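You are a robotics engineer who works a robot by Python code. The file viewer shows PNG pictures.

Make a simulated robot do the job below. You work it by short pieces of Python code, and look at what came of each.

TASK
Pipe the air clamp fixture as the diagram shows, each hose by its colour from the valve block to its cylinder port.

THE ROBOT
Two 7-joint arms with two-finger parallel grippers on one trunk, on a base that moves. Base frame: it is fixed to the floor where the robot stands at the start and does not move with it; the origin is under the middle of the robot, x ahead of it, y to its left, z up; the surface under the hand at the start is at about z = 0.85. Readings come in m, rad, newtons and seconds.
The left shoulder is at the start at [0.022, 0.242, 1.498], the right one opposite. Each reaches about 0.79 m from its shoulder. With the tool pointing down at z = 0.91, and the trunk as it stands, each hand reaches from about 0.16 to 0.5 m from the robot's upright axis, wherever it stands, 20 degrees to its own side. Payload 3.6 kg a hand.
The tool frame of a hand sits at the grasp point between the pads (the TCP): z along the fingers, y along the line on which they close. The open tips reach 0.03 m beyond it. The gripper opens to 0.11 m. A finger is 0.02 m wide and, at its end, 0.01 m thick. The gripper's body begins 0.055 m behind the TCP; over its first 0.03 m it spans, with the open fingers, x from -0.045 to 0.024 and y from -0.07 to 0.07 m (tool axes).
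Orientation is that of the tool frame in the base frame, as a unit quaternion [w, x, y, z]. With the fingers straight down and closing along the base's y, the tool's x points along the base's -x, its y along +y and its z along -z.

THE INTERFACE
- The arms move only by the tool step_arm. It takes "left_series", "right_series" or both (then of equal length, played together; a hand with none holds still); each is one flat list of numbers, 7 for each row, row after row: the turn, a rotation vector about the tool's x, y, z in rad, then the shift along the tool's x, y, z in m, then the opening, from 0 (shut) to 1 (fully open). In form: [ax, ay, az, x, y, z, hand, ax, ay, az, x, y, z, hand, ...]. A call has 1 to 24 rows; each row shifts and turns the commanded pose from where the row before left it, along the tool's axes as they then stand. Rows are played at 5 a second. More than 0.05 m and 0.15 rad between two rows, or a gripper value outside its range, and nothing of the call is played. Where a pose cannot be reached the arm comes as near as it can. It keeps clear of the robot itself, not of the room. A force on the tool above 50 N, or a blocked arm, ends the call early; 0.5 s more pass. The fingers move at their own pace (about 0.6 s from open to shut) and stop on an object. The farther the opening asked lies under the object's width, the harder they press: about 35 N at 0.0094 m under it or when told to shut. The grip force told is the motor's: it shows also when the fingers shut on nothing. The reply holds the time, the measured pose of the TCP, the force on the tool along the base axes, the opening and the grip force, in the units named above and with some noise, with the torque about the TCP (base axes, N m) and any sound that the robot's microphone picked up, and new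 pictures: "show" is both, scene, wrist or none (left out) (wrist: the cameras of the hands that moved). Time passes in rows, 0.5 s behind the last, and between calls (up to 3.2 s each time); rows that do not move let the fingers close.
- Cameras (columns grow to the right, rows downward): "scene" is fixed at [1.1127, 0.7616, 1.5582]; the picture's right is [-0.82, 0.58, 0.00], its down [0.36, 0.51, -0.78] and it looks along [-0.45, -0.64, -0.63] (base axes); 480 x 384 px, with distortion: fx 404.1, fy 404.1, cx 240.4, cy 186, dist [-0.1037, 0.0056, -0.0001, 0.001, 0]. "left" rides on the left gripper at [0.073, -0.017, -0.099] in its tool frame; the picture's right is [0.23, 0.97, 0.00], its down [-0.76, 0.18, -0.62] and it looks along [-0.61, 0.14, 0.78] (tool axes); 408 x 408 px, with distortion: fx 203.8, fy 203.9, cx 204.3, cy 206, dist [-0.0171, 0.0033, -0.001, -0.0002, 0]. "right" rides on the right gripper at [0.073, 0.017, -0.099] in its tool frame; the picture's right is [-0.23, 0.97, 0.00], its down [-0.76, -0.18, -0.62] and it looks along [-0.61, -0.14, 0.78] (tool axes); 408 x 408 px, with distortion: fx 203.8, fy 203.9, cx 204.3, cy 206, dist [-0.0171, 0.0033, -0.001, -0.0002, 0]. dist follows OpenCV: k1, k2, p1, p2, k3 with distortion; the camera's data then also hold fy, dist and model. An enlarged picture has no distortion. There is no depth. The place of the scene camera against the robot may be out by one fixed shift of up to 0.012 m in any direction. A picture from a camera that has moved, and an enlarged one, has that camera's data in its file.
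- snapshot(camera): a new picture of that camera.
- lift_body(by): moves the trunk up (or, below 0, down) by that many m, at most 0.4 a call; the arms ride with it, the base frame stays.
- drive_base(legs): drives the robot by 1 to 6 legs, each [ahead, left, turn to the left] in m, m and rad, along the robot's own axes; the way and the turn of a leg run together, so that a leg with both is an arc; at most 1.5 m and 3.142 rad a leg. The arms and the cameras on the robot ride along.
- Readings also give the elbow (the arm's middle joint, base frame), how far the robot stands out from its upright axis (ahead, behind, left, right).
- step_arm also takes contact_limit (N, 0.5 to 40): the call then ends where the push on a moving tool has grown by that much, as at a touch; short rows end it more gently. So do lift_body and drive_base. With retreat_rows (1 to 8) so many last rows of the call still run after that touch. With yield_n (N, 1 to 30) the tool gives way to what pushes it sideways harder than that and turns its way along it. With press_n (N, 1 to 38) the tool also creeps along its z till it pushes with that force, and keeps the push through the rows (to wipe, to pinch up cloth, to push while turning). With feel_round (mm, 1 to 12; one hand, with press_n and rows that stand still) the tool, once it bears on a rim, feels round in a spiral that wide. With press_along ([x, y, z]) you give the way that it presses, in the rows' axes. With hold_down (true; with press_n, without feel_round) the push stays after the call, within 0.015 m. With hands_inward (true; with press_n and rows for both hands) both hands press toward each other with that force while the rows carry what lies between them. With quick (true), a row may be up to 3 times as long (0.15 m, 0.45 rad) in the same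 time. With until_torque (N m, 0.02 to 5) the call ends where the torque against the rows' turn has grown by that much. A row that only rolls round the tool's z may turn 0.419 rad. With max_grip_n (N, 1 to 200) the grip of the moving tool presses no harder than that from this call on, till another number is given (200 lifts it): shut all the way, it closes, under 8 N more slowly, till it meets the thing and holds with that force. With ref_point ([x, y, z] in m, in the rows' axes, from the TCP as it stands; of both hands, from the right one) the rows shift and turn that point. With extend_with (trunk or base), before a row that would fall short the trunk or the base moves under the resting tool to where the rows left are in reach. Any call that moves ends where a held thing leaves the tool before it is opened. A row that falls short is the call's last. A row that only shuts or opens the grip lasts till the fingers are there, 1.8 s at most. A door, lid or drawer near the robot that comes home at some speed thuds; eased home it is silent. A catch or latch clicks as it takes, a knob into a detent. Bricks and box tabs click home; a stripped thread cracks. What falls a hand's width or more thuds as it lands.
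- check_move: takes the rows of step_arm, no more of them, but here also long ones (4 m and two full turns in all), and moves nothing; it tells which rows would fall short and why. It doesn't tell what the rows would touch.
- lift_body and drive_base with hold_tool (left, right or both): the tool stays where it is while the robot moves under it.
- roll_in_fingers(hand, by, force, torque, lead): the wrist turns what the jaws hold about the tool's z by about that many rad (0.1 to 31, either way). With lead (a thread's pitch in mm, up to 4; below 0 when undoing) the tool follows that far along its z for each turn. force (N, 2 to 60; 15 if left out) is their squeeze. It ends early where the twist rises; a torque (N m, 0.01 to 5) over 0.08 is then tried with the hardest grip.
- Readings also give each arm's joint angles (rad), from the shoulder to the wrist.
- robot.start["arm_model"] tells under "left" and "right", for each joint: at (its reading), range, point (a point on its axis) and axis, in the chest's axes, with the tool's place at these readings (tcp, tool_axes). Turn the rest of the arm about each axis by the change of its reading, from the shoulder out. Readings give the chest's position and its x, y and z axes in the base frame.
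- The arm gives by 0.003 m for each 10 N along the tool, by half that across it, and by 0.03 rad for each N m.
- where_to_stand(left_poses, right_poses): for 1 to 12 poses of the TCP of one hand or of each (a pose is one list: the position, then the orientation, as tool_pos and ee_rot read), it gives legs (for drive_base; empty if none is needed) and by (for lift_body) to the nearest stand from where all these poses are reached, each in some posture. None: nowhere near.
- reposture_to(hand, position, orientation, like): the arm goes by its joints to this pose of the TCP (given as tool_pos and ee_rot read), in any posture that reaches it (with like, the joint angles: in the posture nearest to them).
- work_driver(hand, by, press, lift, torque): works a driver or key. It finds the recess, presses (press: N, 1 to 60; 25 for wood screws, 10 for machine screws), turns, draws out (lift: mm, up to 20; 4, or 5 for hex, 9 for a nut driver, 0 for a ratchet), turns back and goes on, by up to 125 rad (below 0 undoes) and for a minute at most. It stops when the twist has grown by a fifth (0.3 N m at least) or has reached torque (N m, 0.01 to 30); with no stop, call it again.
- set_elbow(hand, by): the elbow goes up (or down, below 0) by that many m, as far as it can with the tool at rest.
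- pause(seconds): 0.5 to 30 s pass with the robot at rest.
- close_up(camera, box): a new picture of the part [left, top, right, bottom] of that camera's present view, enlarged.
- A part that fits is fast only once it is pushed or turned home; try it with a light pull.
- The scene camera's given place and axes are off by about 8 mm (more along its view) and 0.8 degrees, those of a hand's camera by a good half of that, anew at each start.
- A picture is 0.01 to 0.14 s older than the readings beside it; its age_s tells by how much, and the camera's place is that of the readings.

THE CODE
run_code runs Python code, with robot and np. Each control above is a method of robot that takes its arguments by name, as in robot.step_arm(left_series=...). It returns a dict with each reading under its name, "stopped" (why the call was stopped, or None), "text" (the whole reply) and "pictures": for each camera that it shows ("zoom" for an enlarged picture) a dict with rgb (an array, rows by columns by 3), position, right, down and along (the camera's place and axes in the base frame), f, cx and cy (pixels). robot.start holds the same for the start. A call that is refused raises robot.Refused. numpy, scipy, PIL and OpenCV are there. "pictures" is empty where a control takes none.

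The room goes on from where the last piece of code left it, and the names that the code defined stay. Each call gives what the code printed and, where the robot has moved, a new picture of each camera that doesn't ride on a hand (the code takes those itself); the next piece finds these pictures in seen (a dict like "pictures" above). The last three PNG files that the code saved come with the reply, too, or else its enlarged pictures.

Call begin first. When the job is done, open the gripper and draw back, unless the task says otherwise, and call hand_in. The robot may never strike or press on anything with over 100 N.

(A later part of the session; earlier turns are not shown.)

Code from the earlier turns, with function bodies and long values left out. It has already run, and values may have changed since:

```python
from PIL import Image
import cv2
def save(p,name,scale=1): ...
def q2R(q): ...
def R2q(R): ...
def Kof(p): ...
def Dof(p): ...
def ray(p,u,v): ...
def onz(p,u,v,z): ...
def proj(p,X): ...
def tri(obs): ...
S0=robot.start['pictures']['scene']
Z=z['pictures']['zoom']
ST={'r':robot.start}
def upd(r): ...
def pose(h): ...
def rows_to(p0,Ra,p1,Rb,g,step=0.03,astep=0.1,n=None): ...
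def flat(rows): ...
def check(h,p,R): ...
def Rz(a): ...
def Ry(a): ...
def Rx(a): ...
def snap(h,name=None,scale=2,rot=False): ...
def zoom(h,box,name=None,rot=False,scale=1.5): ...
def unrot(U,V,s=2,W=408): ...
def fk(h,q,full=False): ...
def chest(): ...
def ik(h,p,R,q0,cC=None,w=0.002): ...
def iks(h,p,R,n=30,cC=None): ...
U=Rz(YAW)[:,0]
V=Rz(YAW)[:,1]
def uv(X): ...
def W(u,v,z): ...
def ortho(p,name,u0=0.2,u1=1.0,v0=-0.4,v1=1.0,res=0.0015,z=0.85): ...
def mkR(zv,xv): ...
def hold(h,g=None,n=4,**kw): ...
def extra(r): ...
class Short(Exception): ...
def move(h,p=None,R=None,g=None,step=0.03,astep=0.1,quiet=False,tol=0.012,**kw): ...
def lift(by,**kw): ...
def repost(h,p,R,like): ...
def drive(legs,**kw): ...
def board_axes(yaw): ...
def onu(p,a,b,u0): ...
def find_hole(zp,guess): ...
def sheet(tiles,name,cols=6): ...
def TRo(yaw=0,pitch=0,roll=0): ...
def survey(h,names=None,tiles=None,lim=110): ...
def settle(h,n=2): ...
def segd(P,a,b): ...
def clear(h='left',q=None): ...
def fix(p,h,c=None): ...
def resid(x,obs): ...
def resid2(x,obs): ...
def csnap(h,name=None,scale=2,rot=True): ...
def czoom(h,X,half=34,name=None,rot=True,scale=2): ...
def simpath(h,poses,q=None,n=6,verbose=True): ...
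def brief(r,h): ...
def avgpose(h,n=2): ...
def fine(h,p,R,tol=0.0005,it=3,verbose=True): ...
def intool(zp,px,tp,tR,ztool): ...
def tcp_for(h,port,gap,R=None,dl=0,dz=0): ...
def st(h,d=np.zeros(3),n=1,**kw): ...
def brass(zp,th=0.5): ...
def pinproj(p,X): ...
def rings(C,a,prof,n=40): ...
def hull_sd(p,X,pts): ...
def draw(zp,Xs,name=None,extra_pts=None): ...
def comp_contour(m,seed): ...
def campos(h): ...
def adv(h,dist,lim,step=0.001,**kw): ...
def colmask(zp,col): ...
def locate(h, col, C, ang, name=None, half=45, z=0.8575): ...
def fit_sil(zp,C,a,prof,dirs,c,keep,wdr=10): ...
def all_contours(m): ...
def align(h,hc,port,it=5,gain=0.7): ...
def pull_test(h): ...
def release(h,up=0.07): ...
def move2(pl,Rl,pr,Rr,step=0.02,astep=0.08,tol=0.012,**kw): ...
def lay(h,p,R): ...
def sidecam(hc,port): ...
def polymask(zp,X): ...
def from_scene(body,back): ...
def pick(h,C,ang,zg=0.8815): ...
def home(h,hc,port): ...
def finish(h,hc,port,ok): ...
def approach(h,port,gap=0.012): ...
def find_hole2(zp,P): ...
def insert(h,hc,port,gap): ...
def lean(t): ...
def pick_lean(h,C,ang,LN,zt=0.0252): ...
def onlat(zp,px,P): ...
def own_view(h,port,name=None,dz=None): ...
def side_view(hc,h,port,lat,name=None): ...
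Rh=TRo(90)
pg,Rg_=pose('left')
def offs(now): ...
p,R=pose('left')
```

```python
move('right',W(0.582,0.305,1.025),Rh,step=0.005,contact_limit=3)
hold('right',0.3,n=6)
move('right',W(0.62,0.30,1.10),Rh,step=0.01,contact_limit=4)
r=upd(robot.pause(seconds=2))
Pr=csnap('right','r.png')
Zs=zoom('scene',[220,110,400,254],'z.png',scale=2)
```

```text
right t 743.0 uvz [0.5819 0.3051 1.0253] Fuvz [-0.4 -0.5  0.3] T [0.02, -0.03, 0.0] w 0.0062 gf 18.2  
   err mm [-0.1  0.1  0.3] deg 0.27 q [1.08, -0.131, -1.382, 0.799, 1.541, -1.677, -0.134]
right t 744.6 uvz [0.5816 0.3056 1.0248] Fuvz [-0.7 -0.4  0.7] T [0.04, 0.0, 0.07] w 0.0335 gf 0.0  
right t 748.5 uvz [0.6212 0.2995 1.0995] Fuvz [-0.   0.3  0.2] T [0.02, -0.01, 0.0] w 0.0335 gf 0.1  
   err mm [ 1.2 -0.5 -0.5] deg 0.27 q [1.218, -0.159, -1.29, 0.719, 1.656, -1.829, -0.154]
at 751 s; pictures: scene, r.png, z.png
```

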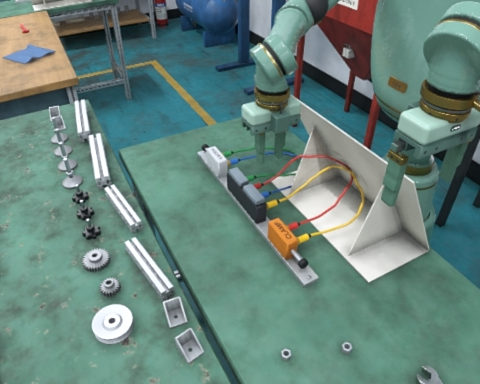

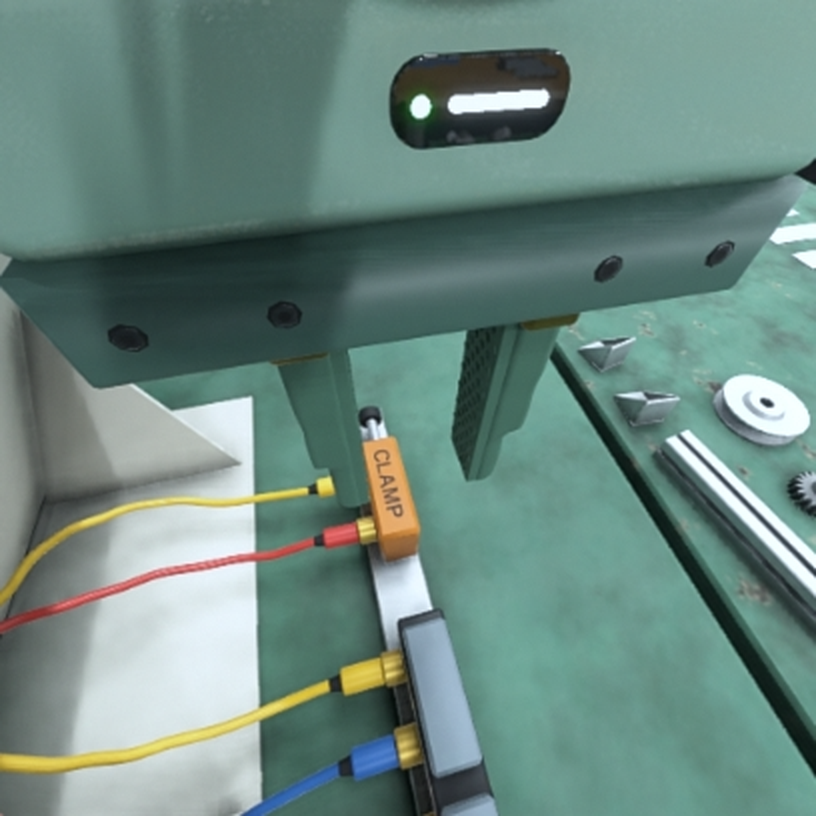

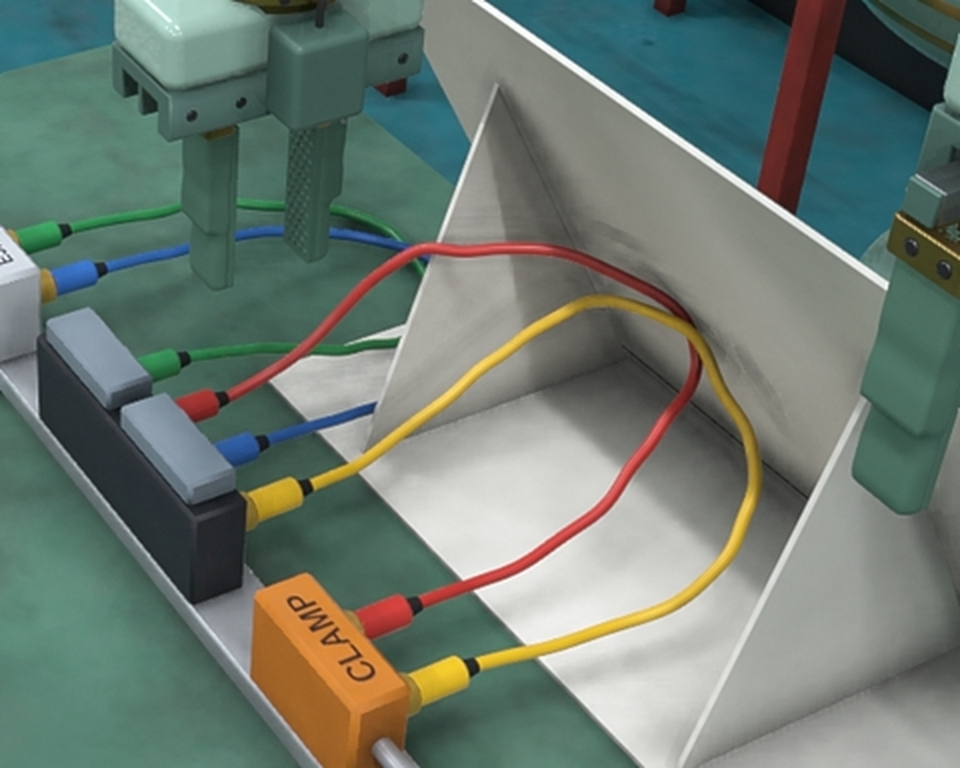

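```python
Zn=zoom('scene',[120,90,440,346],'a.png',scale=2)
r=upd(robot.pause(seconds=5))
Zn2=zoom('scene',[120,90,440,346],'b.png',scale=2)
print(np.abs(Zn['rgb'].astype(int)-Zn2['rgb']).max(2)[200:300,300:460].mean(),extra(r))
```

```text
1.2816875 []
at 756 s; pictures: scene, a.png, b.png
```

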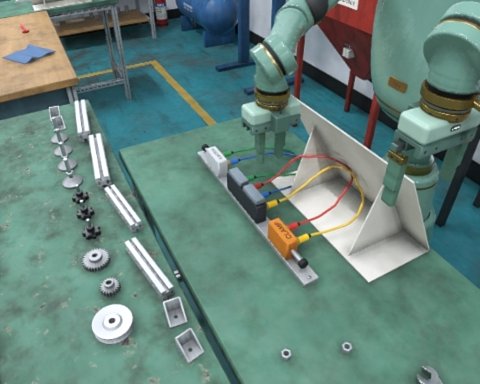

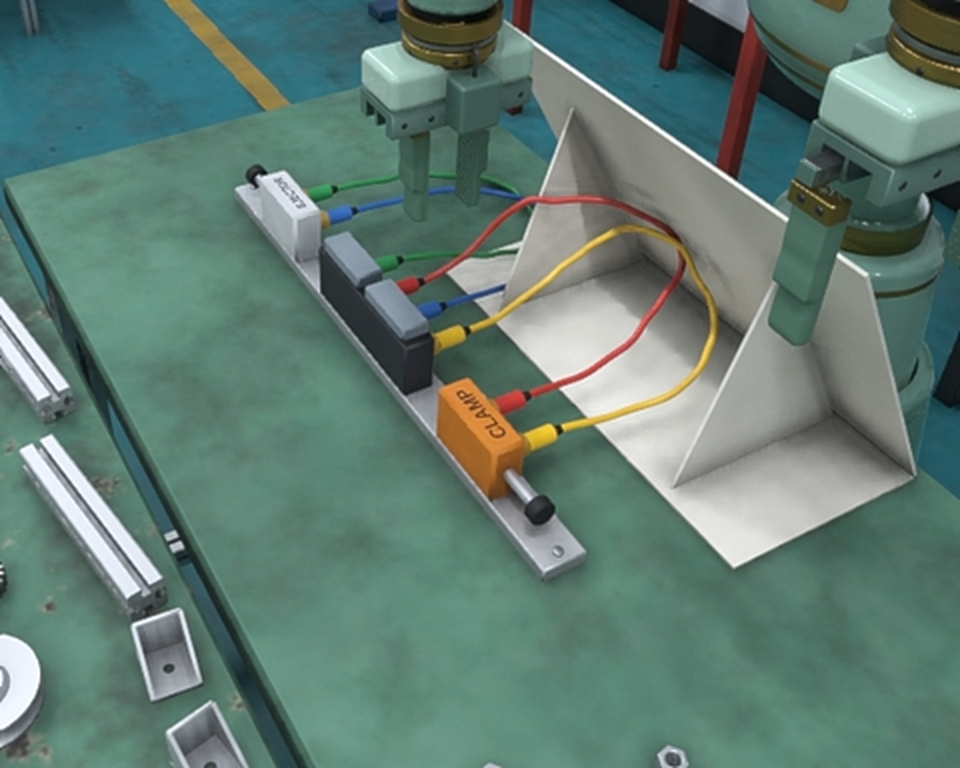

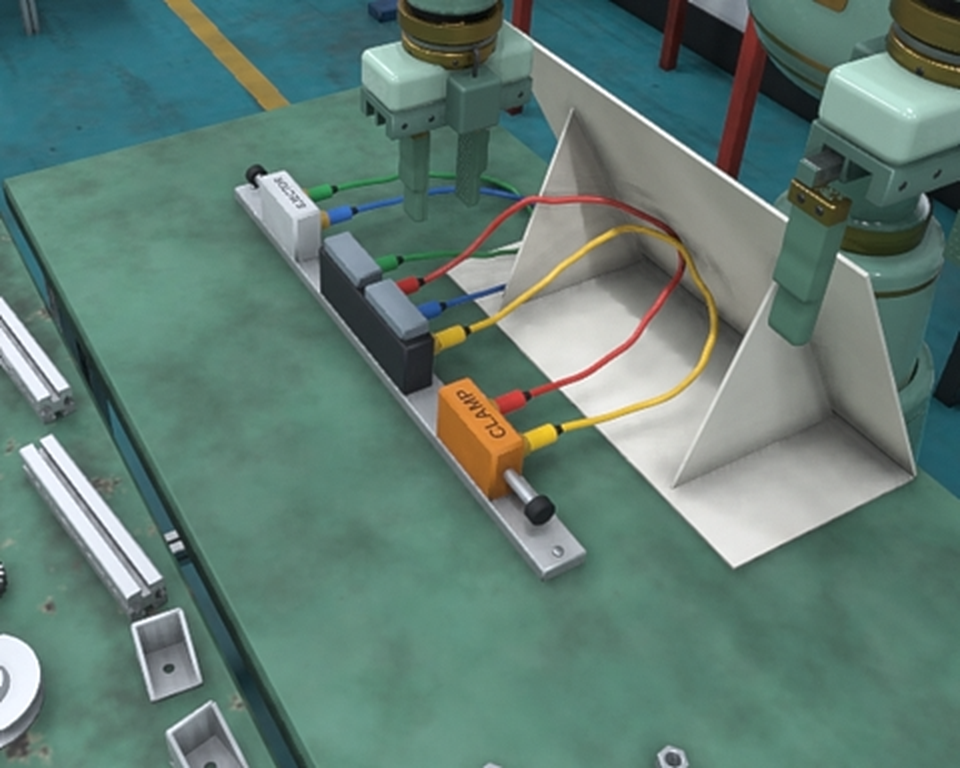

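```python
offs([(734,568),(916,475),(447,273)])
move('right',W(0.62,0.25,1.13),Rh,step=0.015,quiet=True)
move('right',W(0.60,0.0,1.13),TRo(110,10),step=0.02,g=1.0,quiet=True);print(uv(ST['r']['right_elbow']))
print(check('right',W(0.58,0.02,1.0),TRo(120,25)))
move('right',W(0.58,0.02,1.0),TRo(120,25),step=0.015);print(uv(ST['r']['right_elbow']))
Pr=csnap('right','r.png')
Zr=czoom('right',W(0.48,0.2,0.9),70,'z.png')
```

```text
[-59.2  27.3] 65.2
[-59.9  22.4] 63.9
[-46.9  34.9] 58.4
[ 0.3526 -0.1611  1.3083]
every row is in reach
right t 762.6 uvz [0.5791 0.0194 0.9997] Fuvz [0.2 0.4 0.1] T [0.03, 0.02, -0.01] w 0.1101 gf 0.2  
   err mm [-0.9 -0.6 -0.3] deg 0.25 q [0.864, 0.524, -0.963, 0.946, 1.946, -1.78, -1.311]
[ 0.3473 -0.1084  1.2487]
at 763 s; pictures: scene, r.png, z.png
```

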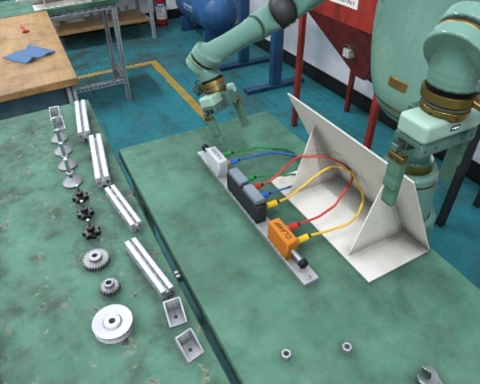

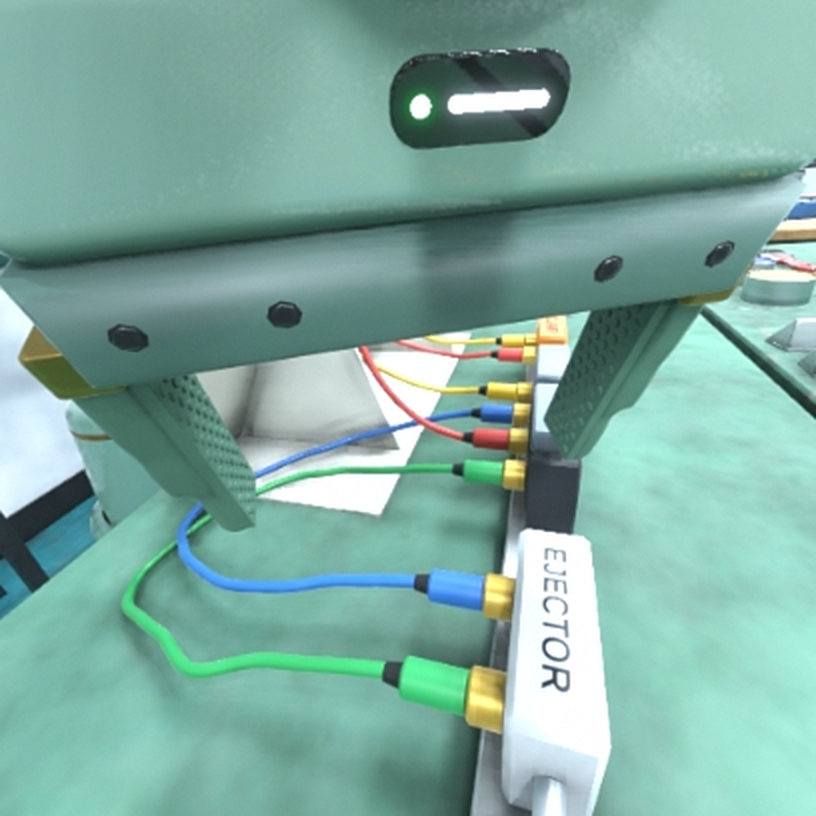

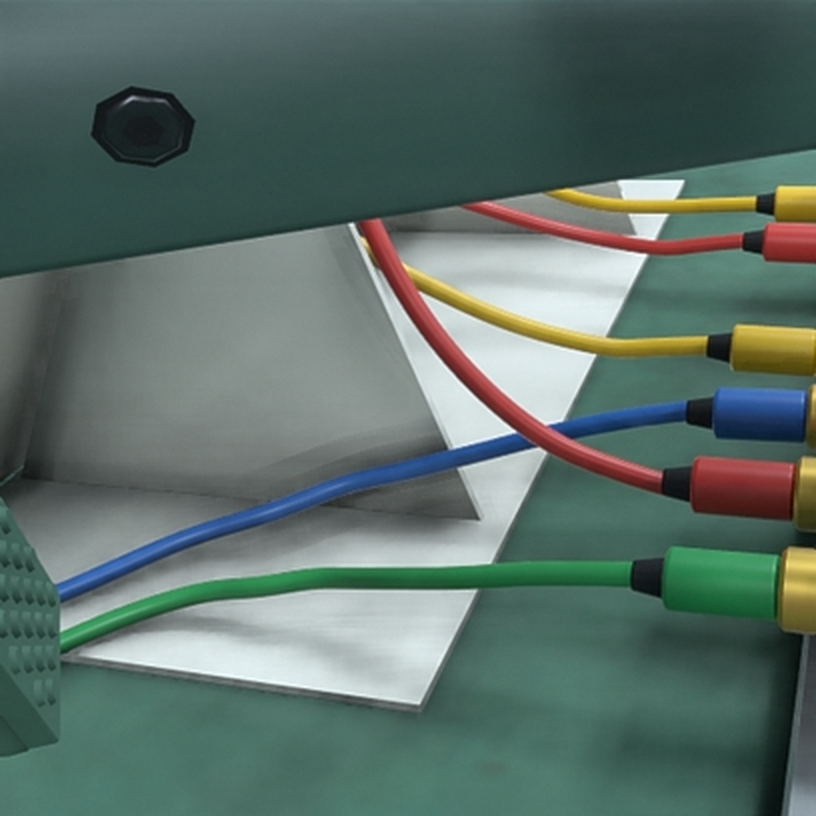

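```python
R3=Rz(2.3)@Rg_;G3=W(0.459,0.347,1.1025)
move('left',G3-0.12*R3[:,2]+0.1*V,R3,g=0.4,step=0.02,quiet=True)
move('left',G3-0.08*R3[:,2],R3,step=0.015);settle('left')
Pl=csnap('left','l.png')
print(2*(407.25-proj(Pl,[G3-0.012*R3[:,2]+k*R3[:,0] for k in [-0.1,0,0.06]])))
```

```text
left t 767.2 uvz [0.4972 0.3512 1.1725] Fuvz [-0.5 -0.4  0.8] T [-0.02, 0.0, 0.0] w 0.0439 gf 0.0  
   err mm [-1.7  1.5  0.7] deg 0.51 q [1.445, 0.354, -1.628, 1.391, 2.613, -2.054, 0.202]
[[442.4547 348.6093]
 [399.4054 507.1086]
 [356.5118 664.8633]]
at 768 s; pictures: scene, l.png
```

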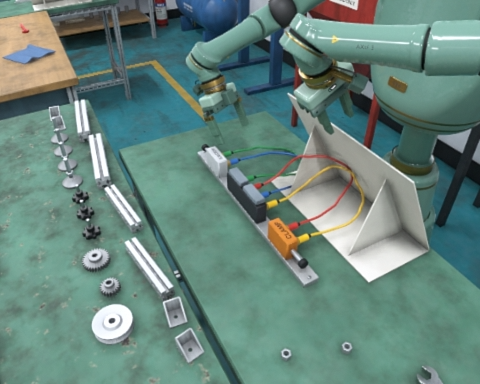

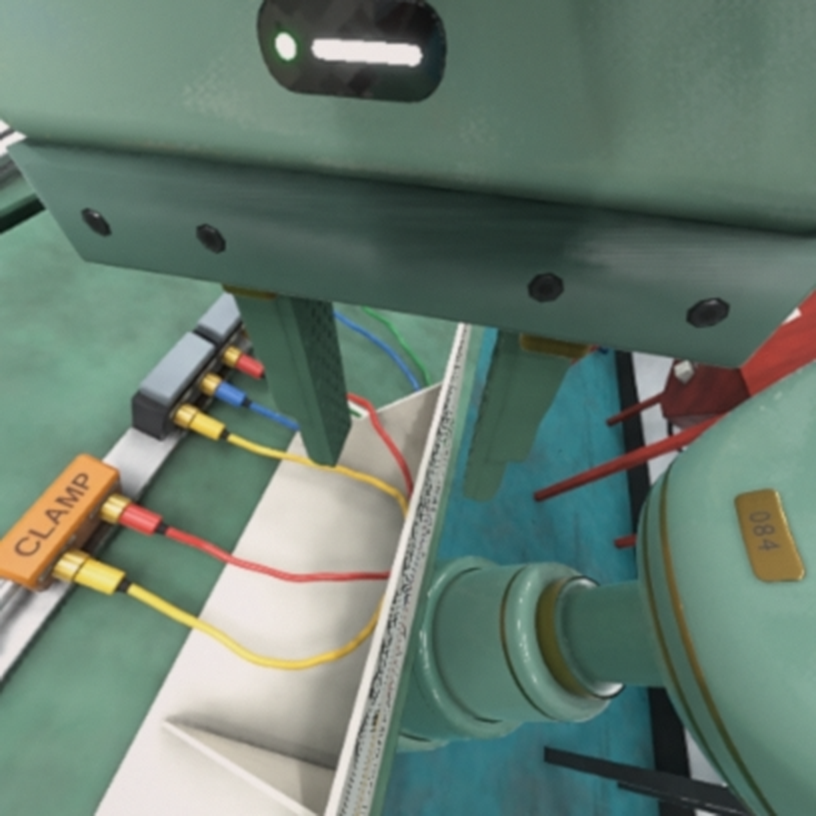

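```python
nr=np.cross(R3[:,0],-R3[:,2]);nr*=np.sign(nr@U)
G3=G3-0.002*nr
move('left',G3-0.04*R3[:,2],R3,step=0.015,quiet=True)
move('left',G3,R3,step=0.005,contact_limit=4)
hold('left',0.12);hold('left',0.0,n=5)
G4,R4=pose('left')
move('left',G4+W(-0.045,-0.03,0.001),Rz(-2.3)@R4,step=0.004,contact_limit=8)
hold('left')
Zs=zoom('scene',[220,110,400,254],'z.png',scale=2)
Pr=csnap('right','r.png')
```

```text
left t 770.7 uvz [0.4568 0.3471 1.104 ] Fuvz [-0.1 -0.3  0.2] T [-0.01, -0.01, 0.0] w 0.0439 gf 0.1  
   err mm [-0.4  0.1  0.5] deg 0.46 q [1.269, 0.38, -1.613, 1.494, 2.402, -1.944, 0.208]
left t 771.9 uvz [0.4574 0.3469 1.1037] Fuvz [ 0.5 -0.   0.4] T [-0.02, 0.0, 0.01] w 0.0131 gf 0.1  
left t 773.3 uvz [0.4572 0.3465 1.1039] Fuvz [-1.1  1.5  1. ] T [-0.21, -0.01, -0.18] w 0.0029 gf 34.5  
left t 776.5 uvz [0.4116 0.3159 1.1042] Fuvz [0.3 1.9 0.4] T [-0.63, 0.14, 0.22] w 0.0029 gf 35.1  
   err mm [-0.6 -0.6 -0.7] deg 0.33 q [1.257, 0.34, -1.635, 1.634, 2.349, -1.876, 0.309]
left t 777.4 uvz [0.4118 0.316  1.104 ] Fuvz [-0.2  0.1  0.1] T [-0.22, 0.07, 0.06] w 0.0028 gf 34.7
at 777 s; pictures: scene, z.png, r.png
```

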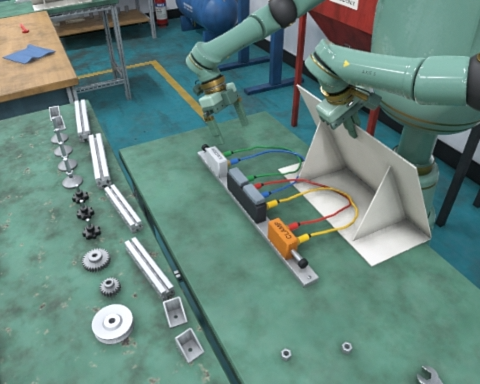

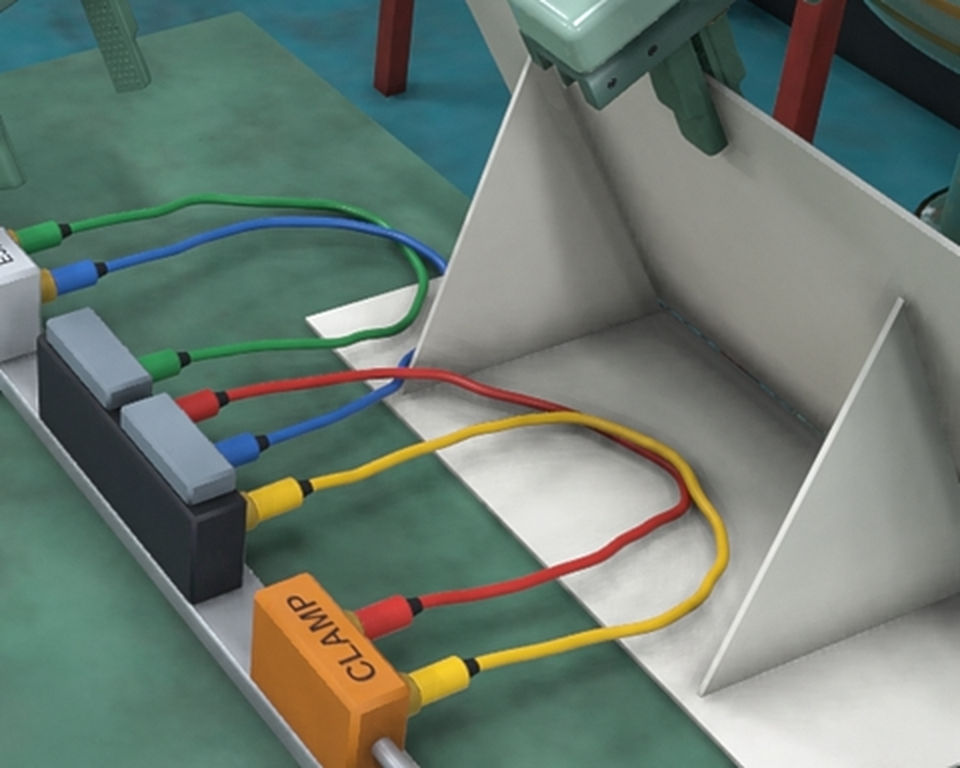

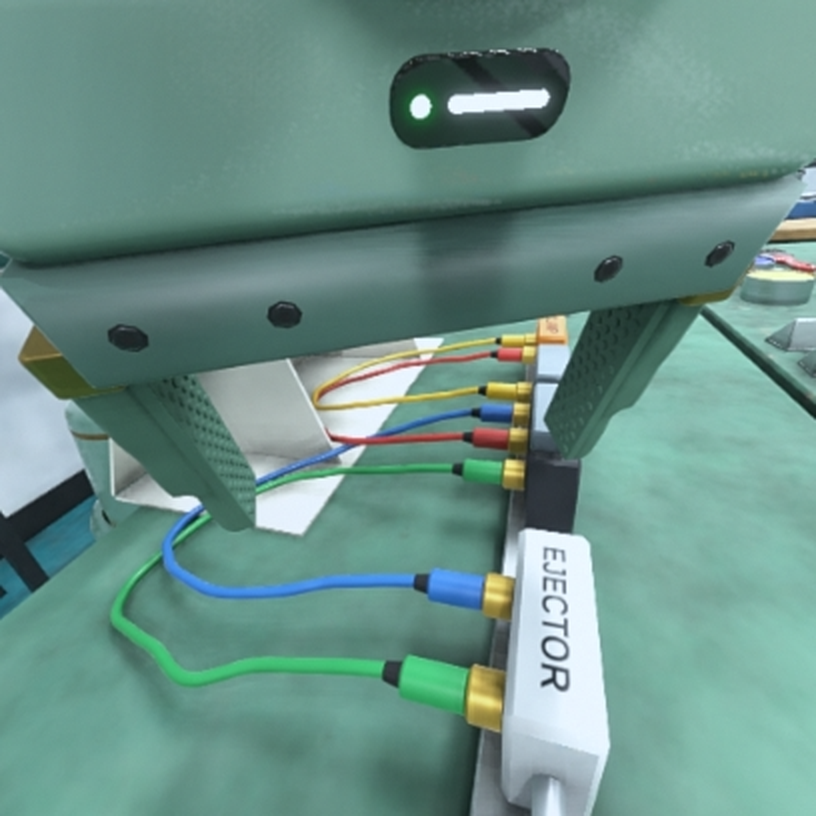

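```python
R5=Rz(-6.3)@R4
move('left',W(0.44,0.306,G4[2]+0.0005),R5,step=0.003,astep=0.02,contact_limit=8)
move('left',W(0.482,0.308,G4[2]+0.0005),R5,step=0.003,contact_limit=8)
move('left',W(0.482,0.319,G4[2]+0.0005),R5,step=0.002,contact_limit=8)
hold('left',n=6)
Zn=zoom('scene',[120,90,440,346],'z.png',scale=2)
Zr=czoom('right',W(0.48,0.2,0.88),60,'r.png')
```

```text
left t 779.8 uvz [0.4399 0.3061 1.1049] Fuvz [-0.6  0.3 -0.9] T [-0.02, 0.06, -0.12] w 0.0028 gf 34.8  
   err mm [-0.1  0.1  0.5] deg 0.44 q [1.274, 0.251, -1.635, 1.461, 2.414, -1.967, 0.202]
left t 783.2 uvz [0.4821 0.3092 1.1052] Fuvz [-0.7  0.5 -1.3] T [-0.01, 0.05, -0.1] w 0.0028 gf 35.6  
   err mm [0.1 1.2 0.8] deg 0.2 q [1.288, 0.192, -1.618, 1.255, 2.447, -2.033, 0.101]
left t 785.2 uvz [0.4813 0.319  1.1044] Fuvz [-1.4 -0.2  1.2] T [0.13, 0.22, -0.07] w 0.0028 gf 35.4  
   err mm [-0.7 -0.   0. ] deg 0.19 q [1.288, 0.222, -1.618, 1.278, 2.447, -2.033, 0.096]
left t 786.5 uvz [0.4813 0.319  1.1044] Fuvz [-1.9 -0.8  1. ] T [0.07, 0.12, -0.06] w 0.0028 gf 34.8
at 787 s; pictures: scene, z.png, r.png
```

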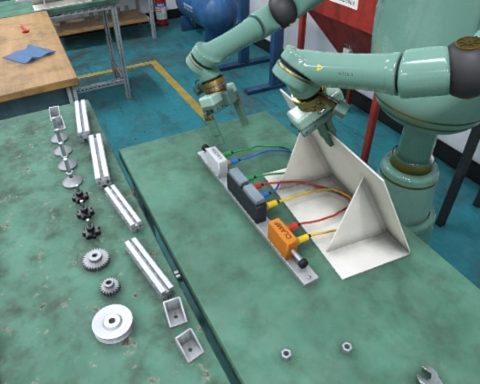

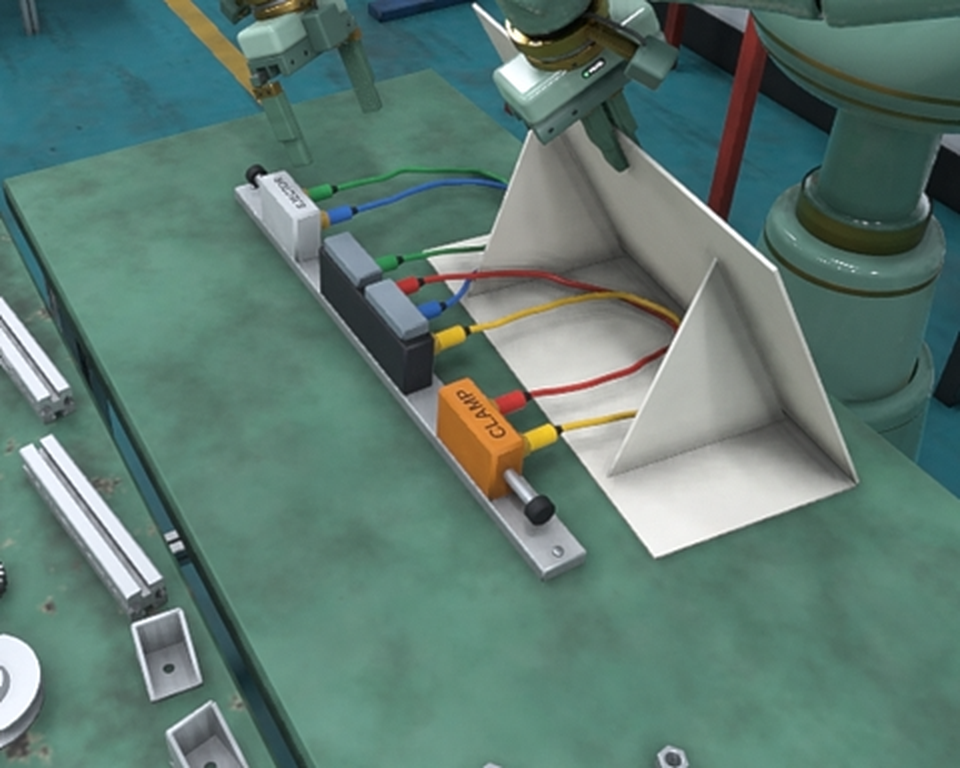

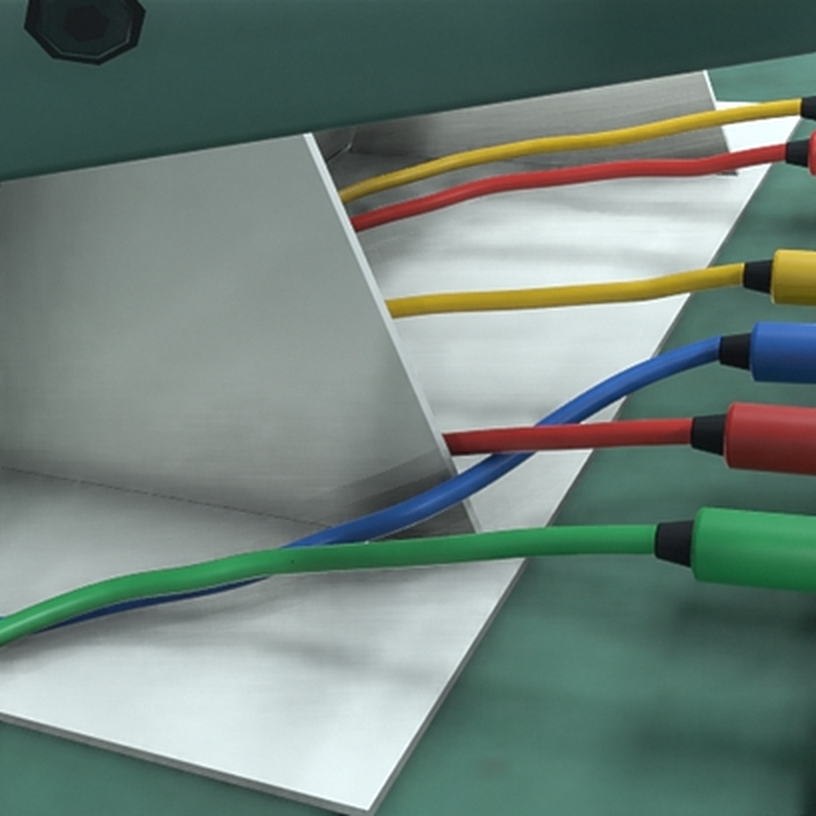

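```python
offs([(655,558),(858,483),(421,251)])
move('left',W(0.482,0.326,G4[2]),R5,step=0.002,contact_limit=8)
hold('left',n=4)
Za_=zoom('scene',[120,90,440,346])
hold('left',0.35,n=6)
r=upd(robot.pause(seconds=8))
Zn=zoom('scene',[120,90,440,346],'z.png',scale=2)
print(np.abs(Zn['rgb'].astype(int)-Za_['rgb']).max(2)[200:300,300:460].mean())
```

```text
[-12.8  -6.8] 14.5
[-12.    7.3] 14.1
[-41.9  -7.9] 42.7
left t 787.7 uvz [0.4832 0.3246 1.1031] Fuvz [-1.2 -2.3  4.2] T [0.16, 0.02, -0.07] w 0.0029 gf 35.1  
   err mm [ 1.2 -1.4 -0.8] deg 0.19 q [1.288, 0.237, -1.618, 1.286, 2.447, -2.037, 0.089]
left t 788.6 uvz [0.4832 0.3247 1.1031] Fuvz [-0.1 -1.6  3.6] T [0.11, 0.21, -0.09] w 0.0028 gf 35.3  
left t 791.0 uvz [0.4832 0.3247 1.1028] Fuvz [-0.  -0.6  0.3] T [0.0, -0.03, -0.02] w 0.0387 gf 0.1  
1.648875
at 799 s; pictures: scene, z.png
```

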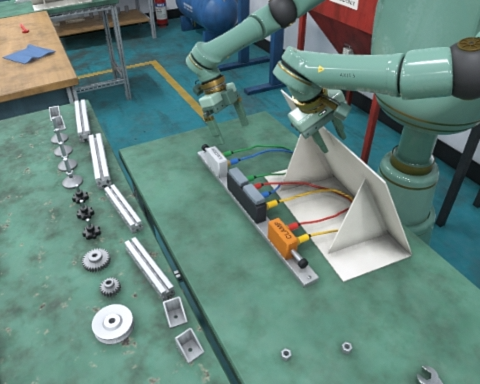

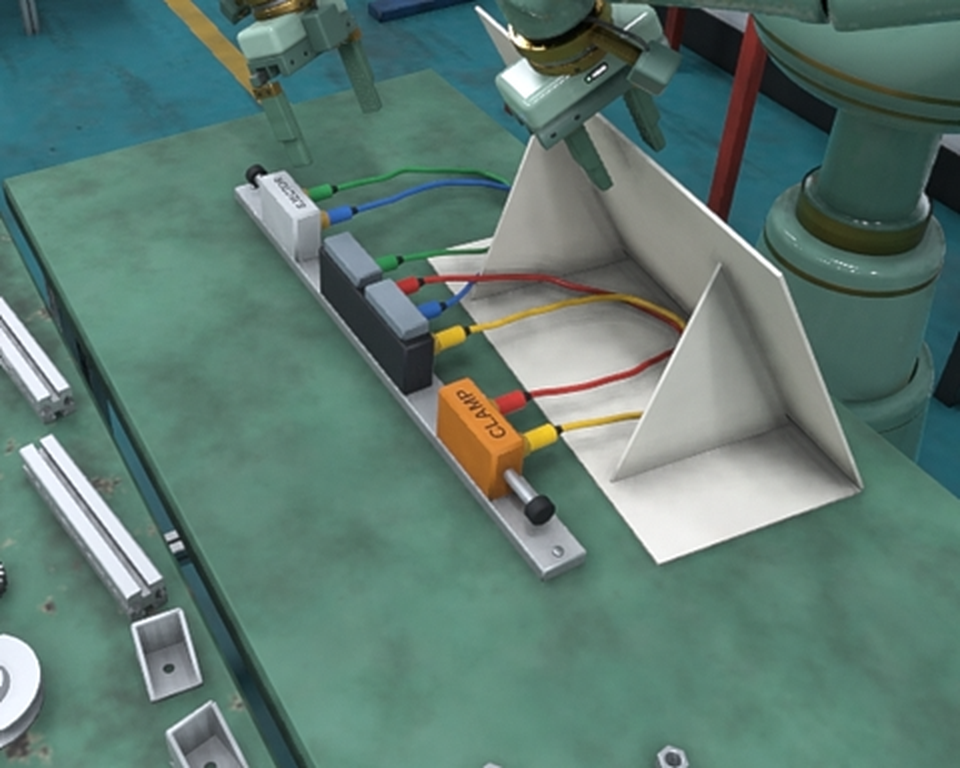

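```python
offs([(659,563),(862,488),(425,256)])
p,R=pose('left');move('left',p-0.09*R[:,2],R,step=0.01)
move('left',W(0.58,0.55,1.24),TRo(-90,0),step=0.02,g=1.0,quiet=True)
Za_=zoom('scene',[250,170,430,314])
r=upd(robot.pause(seconds=30));print(extra(r))
Zb_=zoom('scene',[250,170,430,314])
g1=cv2.cvtColor(Za_['rgb'],cv2.COLOR_RGB2GRAY).astype(np.float32)[170:310,200:450];g2=cv2.cvtColor(Zb_['rgb'],cv2.COLOR_RGB2GRAY).astype(np.float32)[170:310,200:450]
print('shift px',cv2.phaseCorrelate(g1,g2),np.abs(g1-g2).mean())
Zn=zoom('scene',[200,110,420,286],'z.png',scale=2)
move('right',W(0.575,0.05,1.04),TRo(110,25),step=0.015,quiet=True);settle('right')
czoom('right',W(0.58,0.27,0.895),45,'a.png');czoom('right',W(0.58,0.02,0.895),50,'b.png');
```

```text
[-12.6  -1.8] 12.7
[-10.9  12.7] 16.7
[-41.4   1.1] 41.4
left t 801.5 uvz [0.5298 0.3224 1.1801] Fuvz [ 0.7 -0.   0.1] T [0.01, -0.05, -0.02] w 0.0387 gf 0.1  
   err mm [ 1.6 -0.2 -0.6] deg 0.55 q [1.463, 0.175, -1.625, 1.115, 2.693, -2.213, 0.108]
[]
shift px ((-0.014691348584946695, 0.020181417638411858), 0.9871327612135146) 0.7876286
at 837 s; pictures: scene, z.png, a.png, b.png
```

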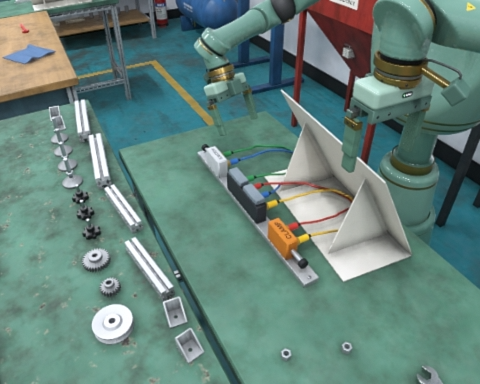

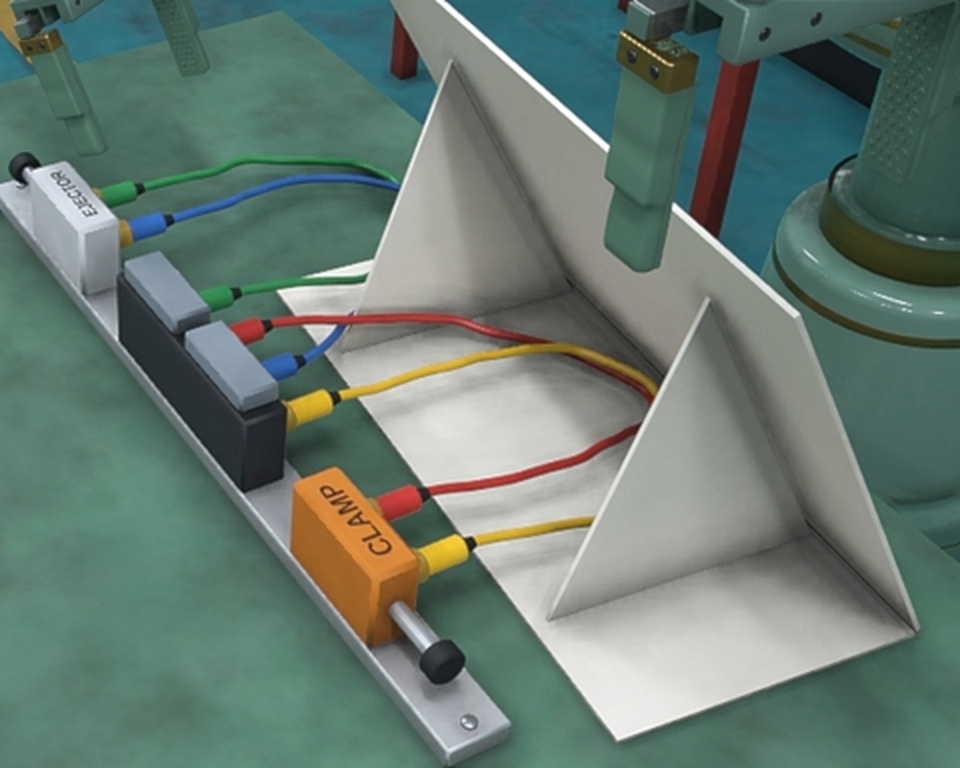

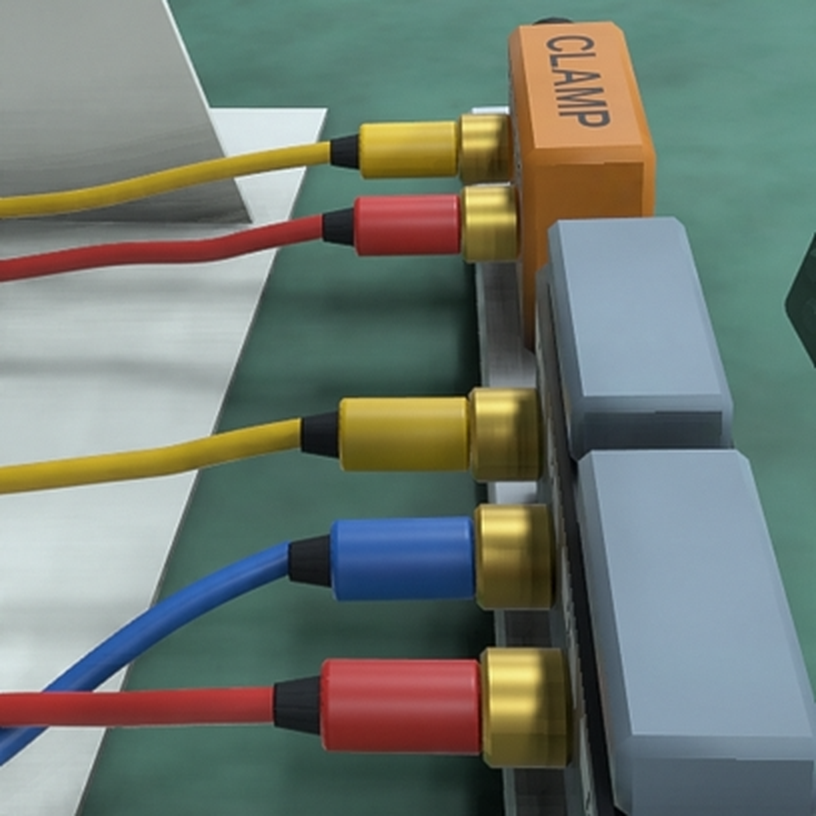

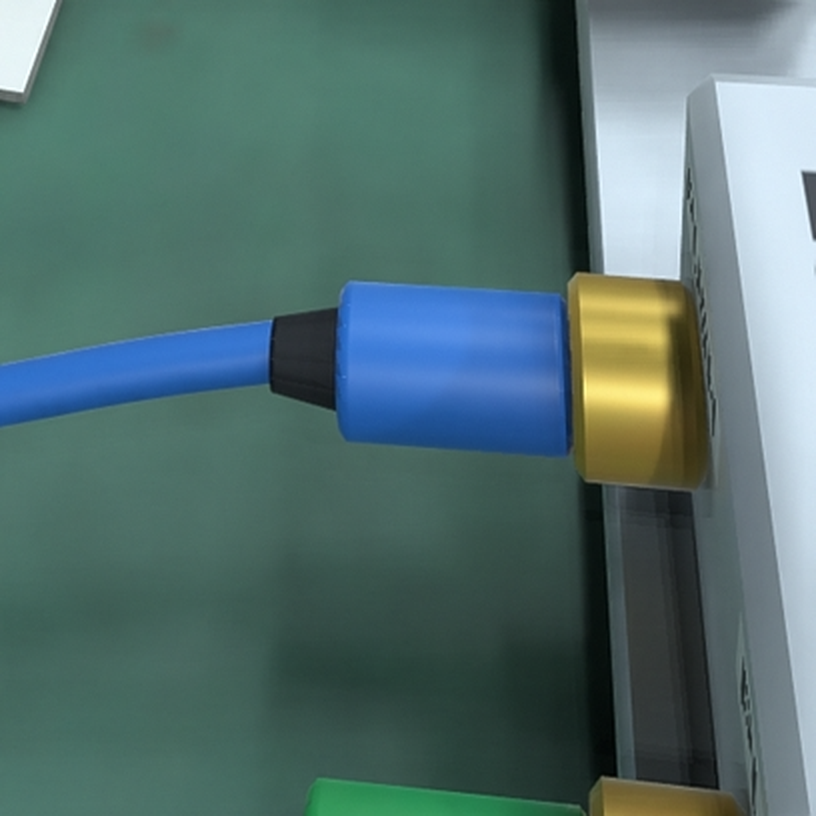

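```python
move('right',W(0.575,-0.03,1.05),TRo(110,20),step=0.015,quiet=True);settle('right')
czoom('right',W(0.58,0.06,0.895),85,'a.png')
move('right',W(0.55,-0.12,1.2),TRo(80,10),step=0.02,quiet=True)
move2(W(0.47,0.72,1.26),TRo(-60,10),W(0.47,-0.2,1.24),TRo(60,10))
r=upd(robot.pause(seconds=3))
Zn=zoom('scene',[120,90,440,346],'z.png',scale=2)
Sn=snap('scene')
df=np.abs(cv2.GaussianBlur(Sn['rgb'],(3,3),0).astype(int)-cv2.GaussianBlur(S0['rgb'],(3,3),0)).max(2)
Image.fromarray(np.clip(df*4,0,255).astype(np.uint8)).resize((960,768)).save('d.png')
print(r['text'])
```

```text
left t 844.4 uvz [0.4704 0.723  1.2587] Fuvz [-0.3 -0.   0.8] T [-0.01, -0.03, 0.06] w 0.1096 gf 0.1  
right t 844.4 uvz [ 0.4707 -0.199   1.2405] Fuvz [-0.1  0.4  0.3] T [-0.01, 0.0, -0.03] w 0.1101 gf 0.1  
   clear [0.311 0.334 0.149]
clock: 847.4
left_tool_pos: [0.566, 0.6506, 1.2589]
left_ee_rot: [0.073, 0.56, 0.824, -0.048]
left_contact_force: [0.2, -0.1, -0.3]
left_mean force: [0.0, 0.12, -0.13]
left_torque: [0.01, -0.01, -0.01]
left_gripper_width: 0.1096
left_gripper_force: 0.2
left_joint angles: [1.412, 1.503, -1.316, 1.845, 2.272, -1.834, -0.134]
left_elbow: [0.2851, 0.7883, 1.4223]
right_tool_pos: [0.4378, -0.2621, 1.2395]
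right_ee_rot: [0.079, -0.436, 0.896, 0.038]
right_contact_force: [-0.2, -0.2, -0.4]
right_mean force: [-0.18, 0.14, 0.03]
right_torque: [-0.02, 0.02, 0.0]
right_gripper_width: 0.1101
right_gripper_force: 0.0
right_joint angles: [0.993, 1.508, -0.937, 1.815, 2.229, -1.799, -0.188]
right_elbow: [0.1276, -0.3043, 1.4171]
trunk travel left (down, up): [-0.537, 0.226]
robot x, y, heading: [0.1337, 0.251, -0.138]
stands out: [0.44, 0.323, 0.611, 0.611]
chest position: [0.1406, 0.2505, 1.4233]
chest axes: [[0.9903, -0.1376, -0.0178], [0.1376, 0.9905, 0.0], [0.0177, -0.0025, 0.9998]]
at 847 s; pictures: scene, a.png, z.png, d.png
```

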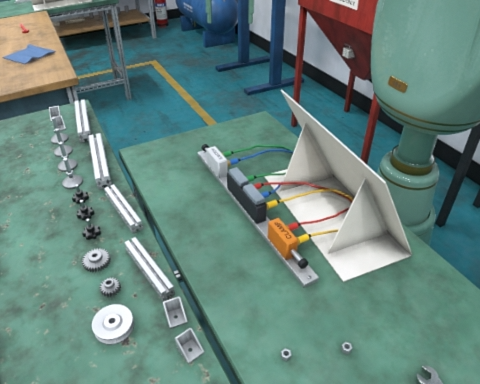

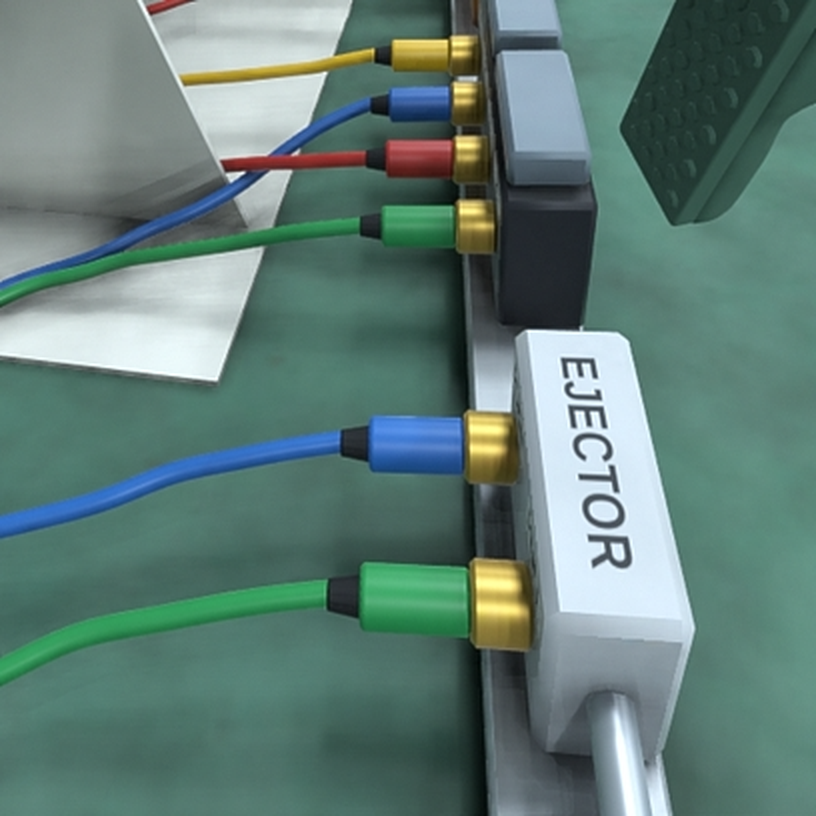

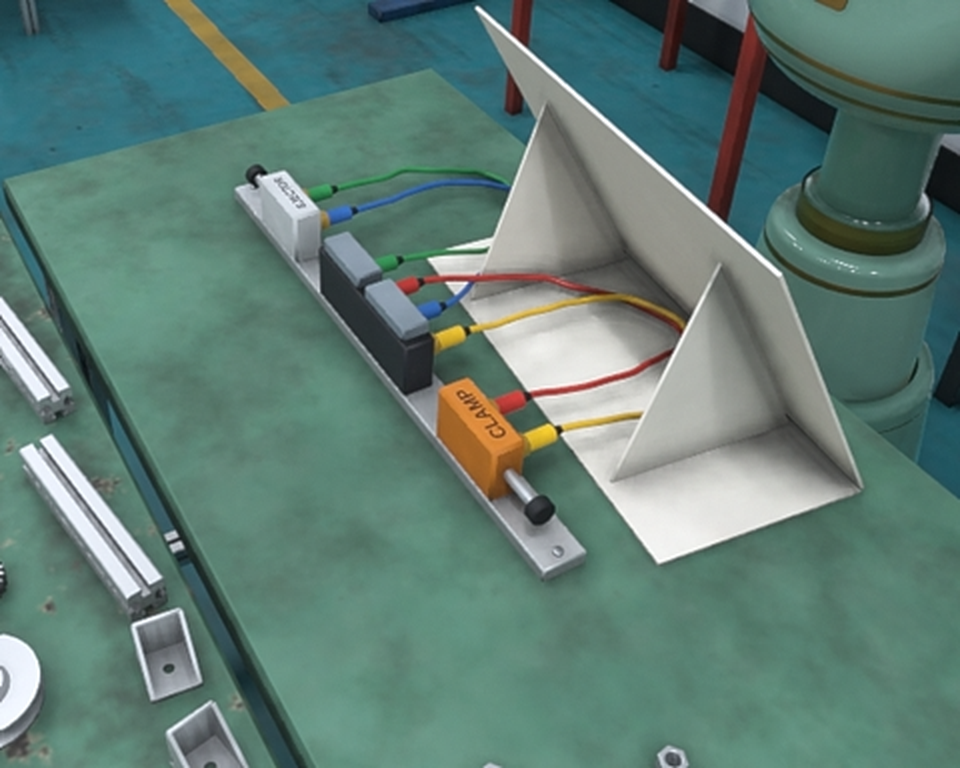

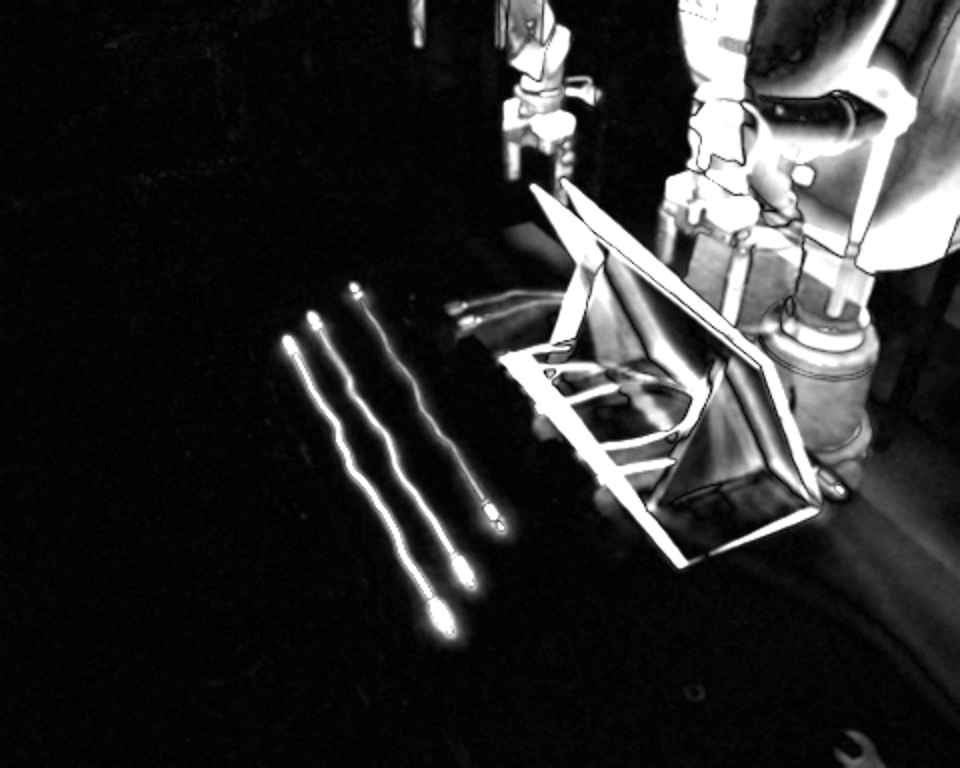

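Request:
hand_in()

```text
Handed in.
```

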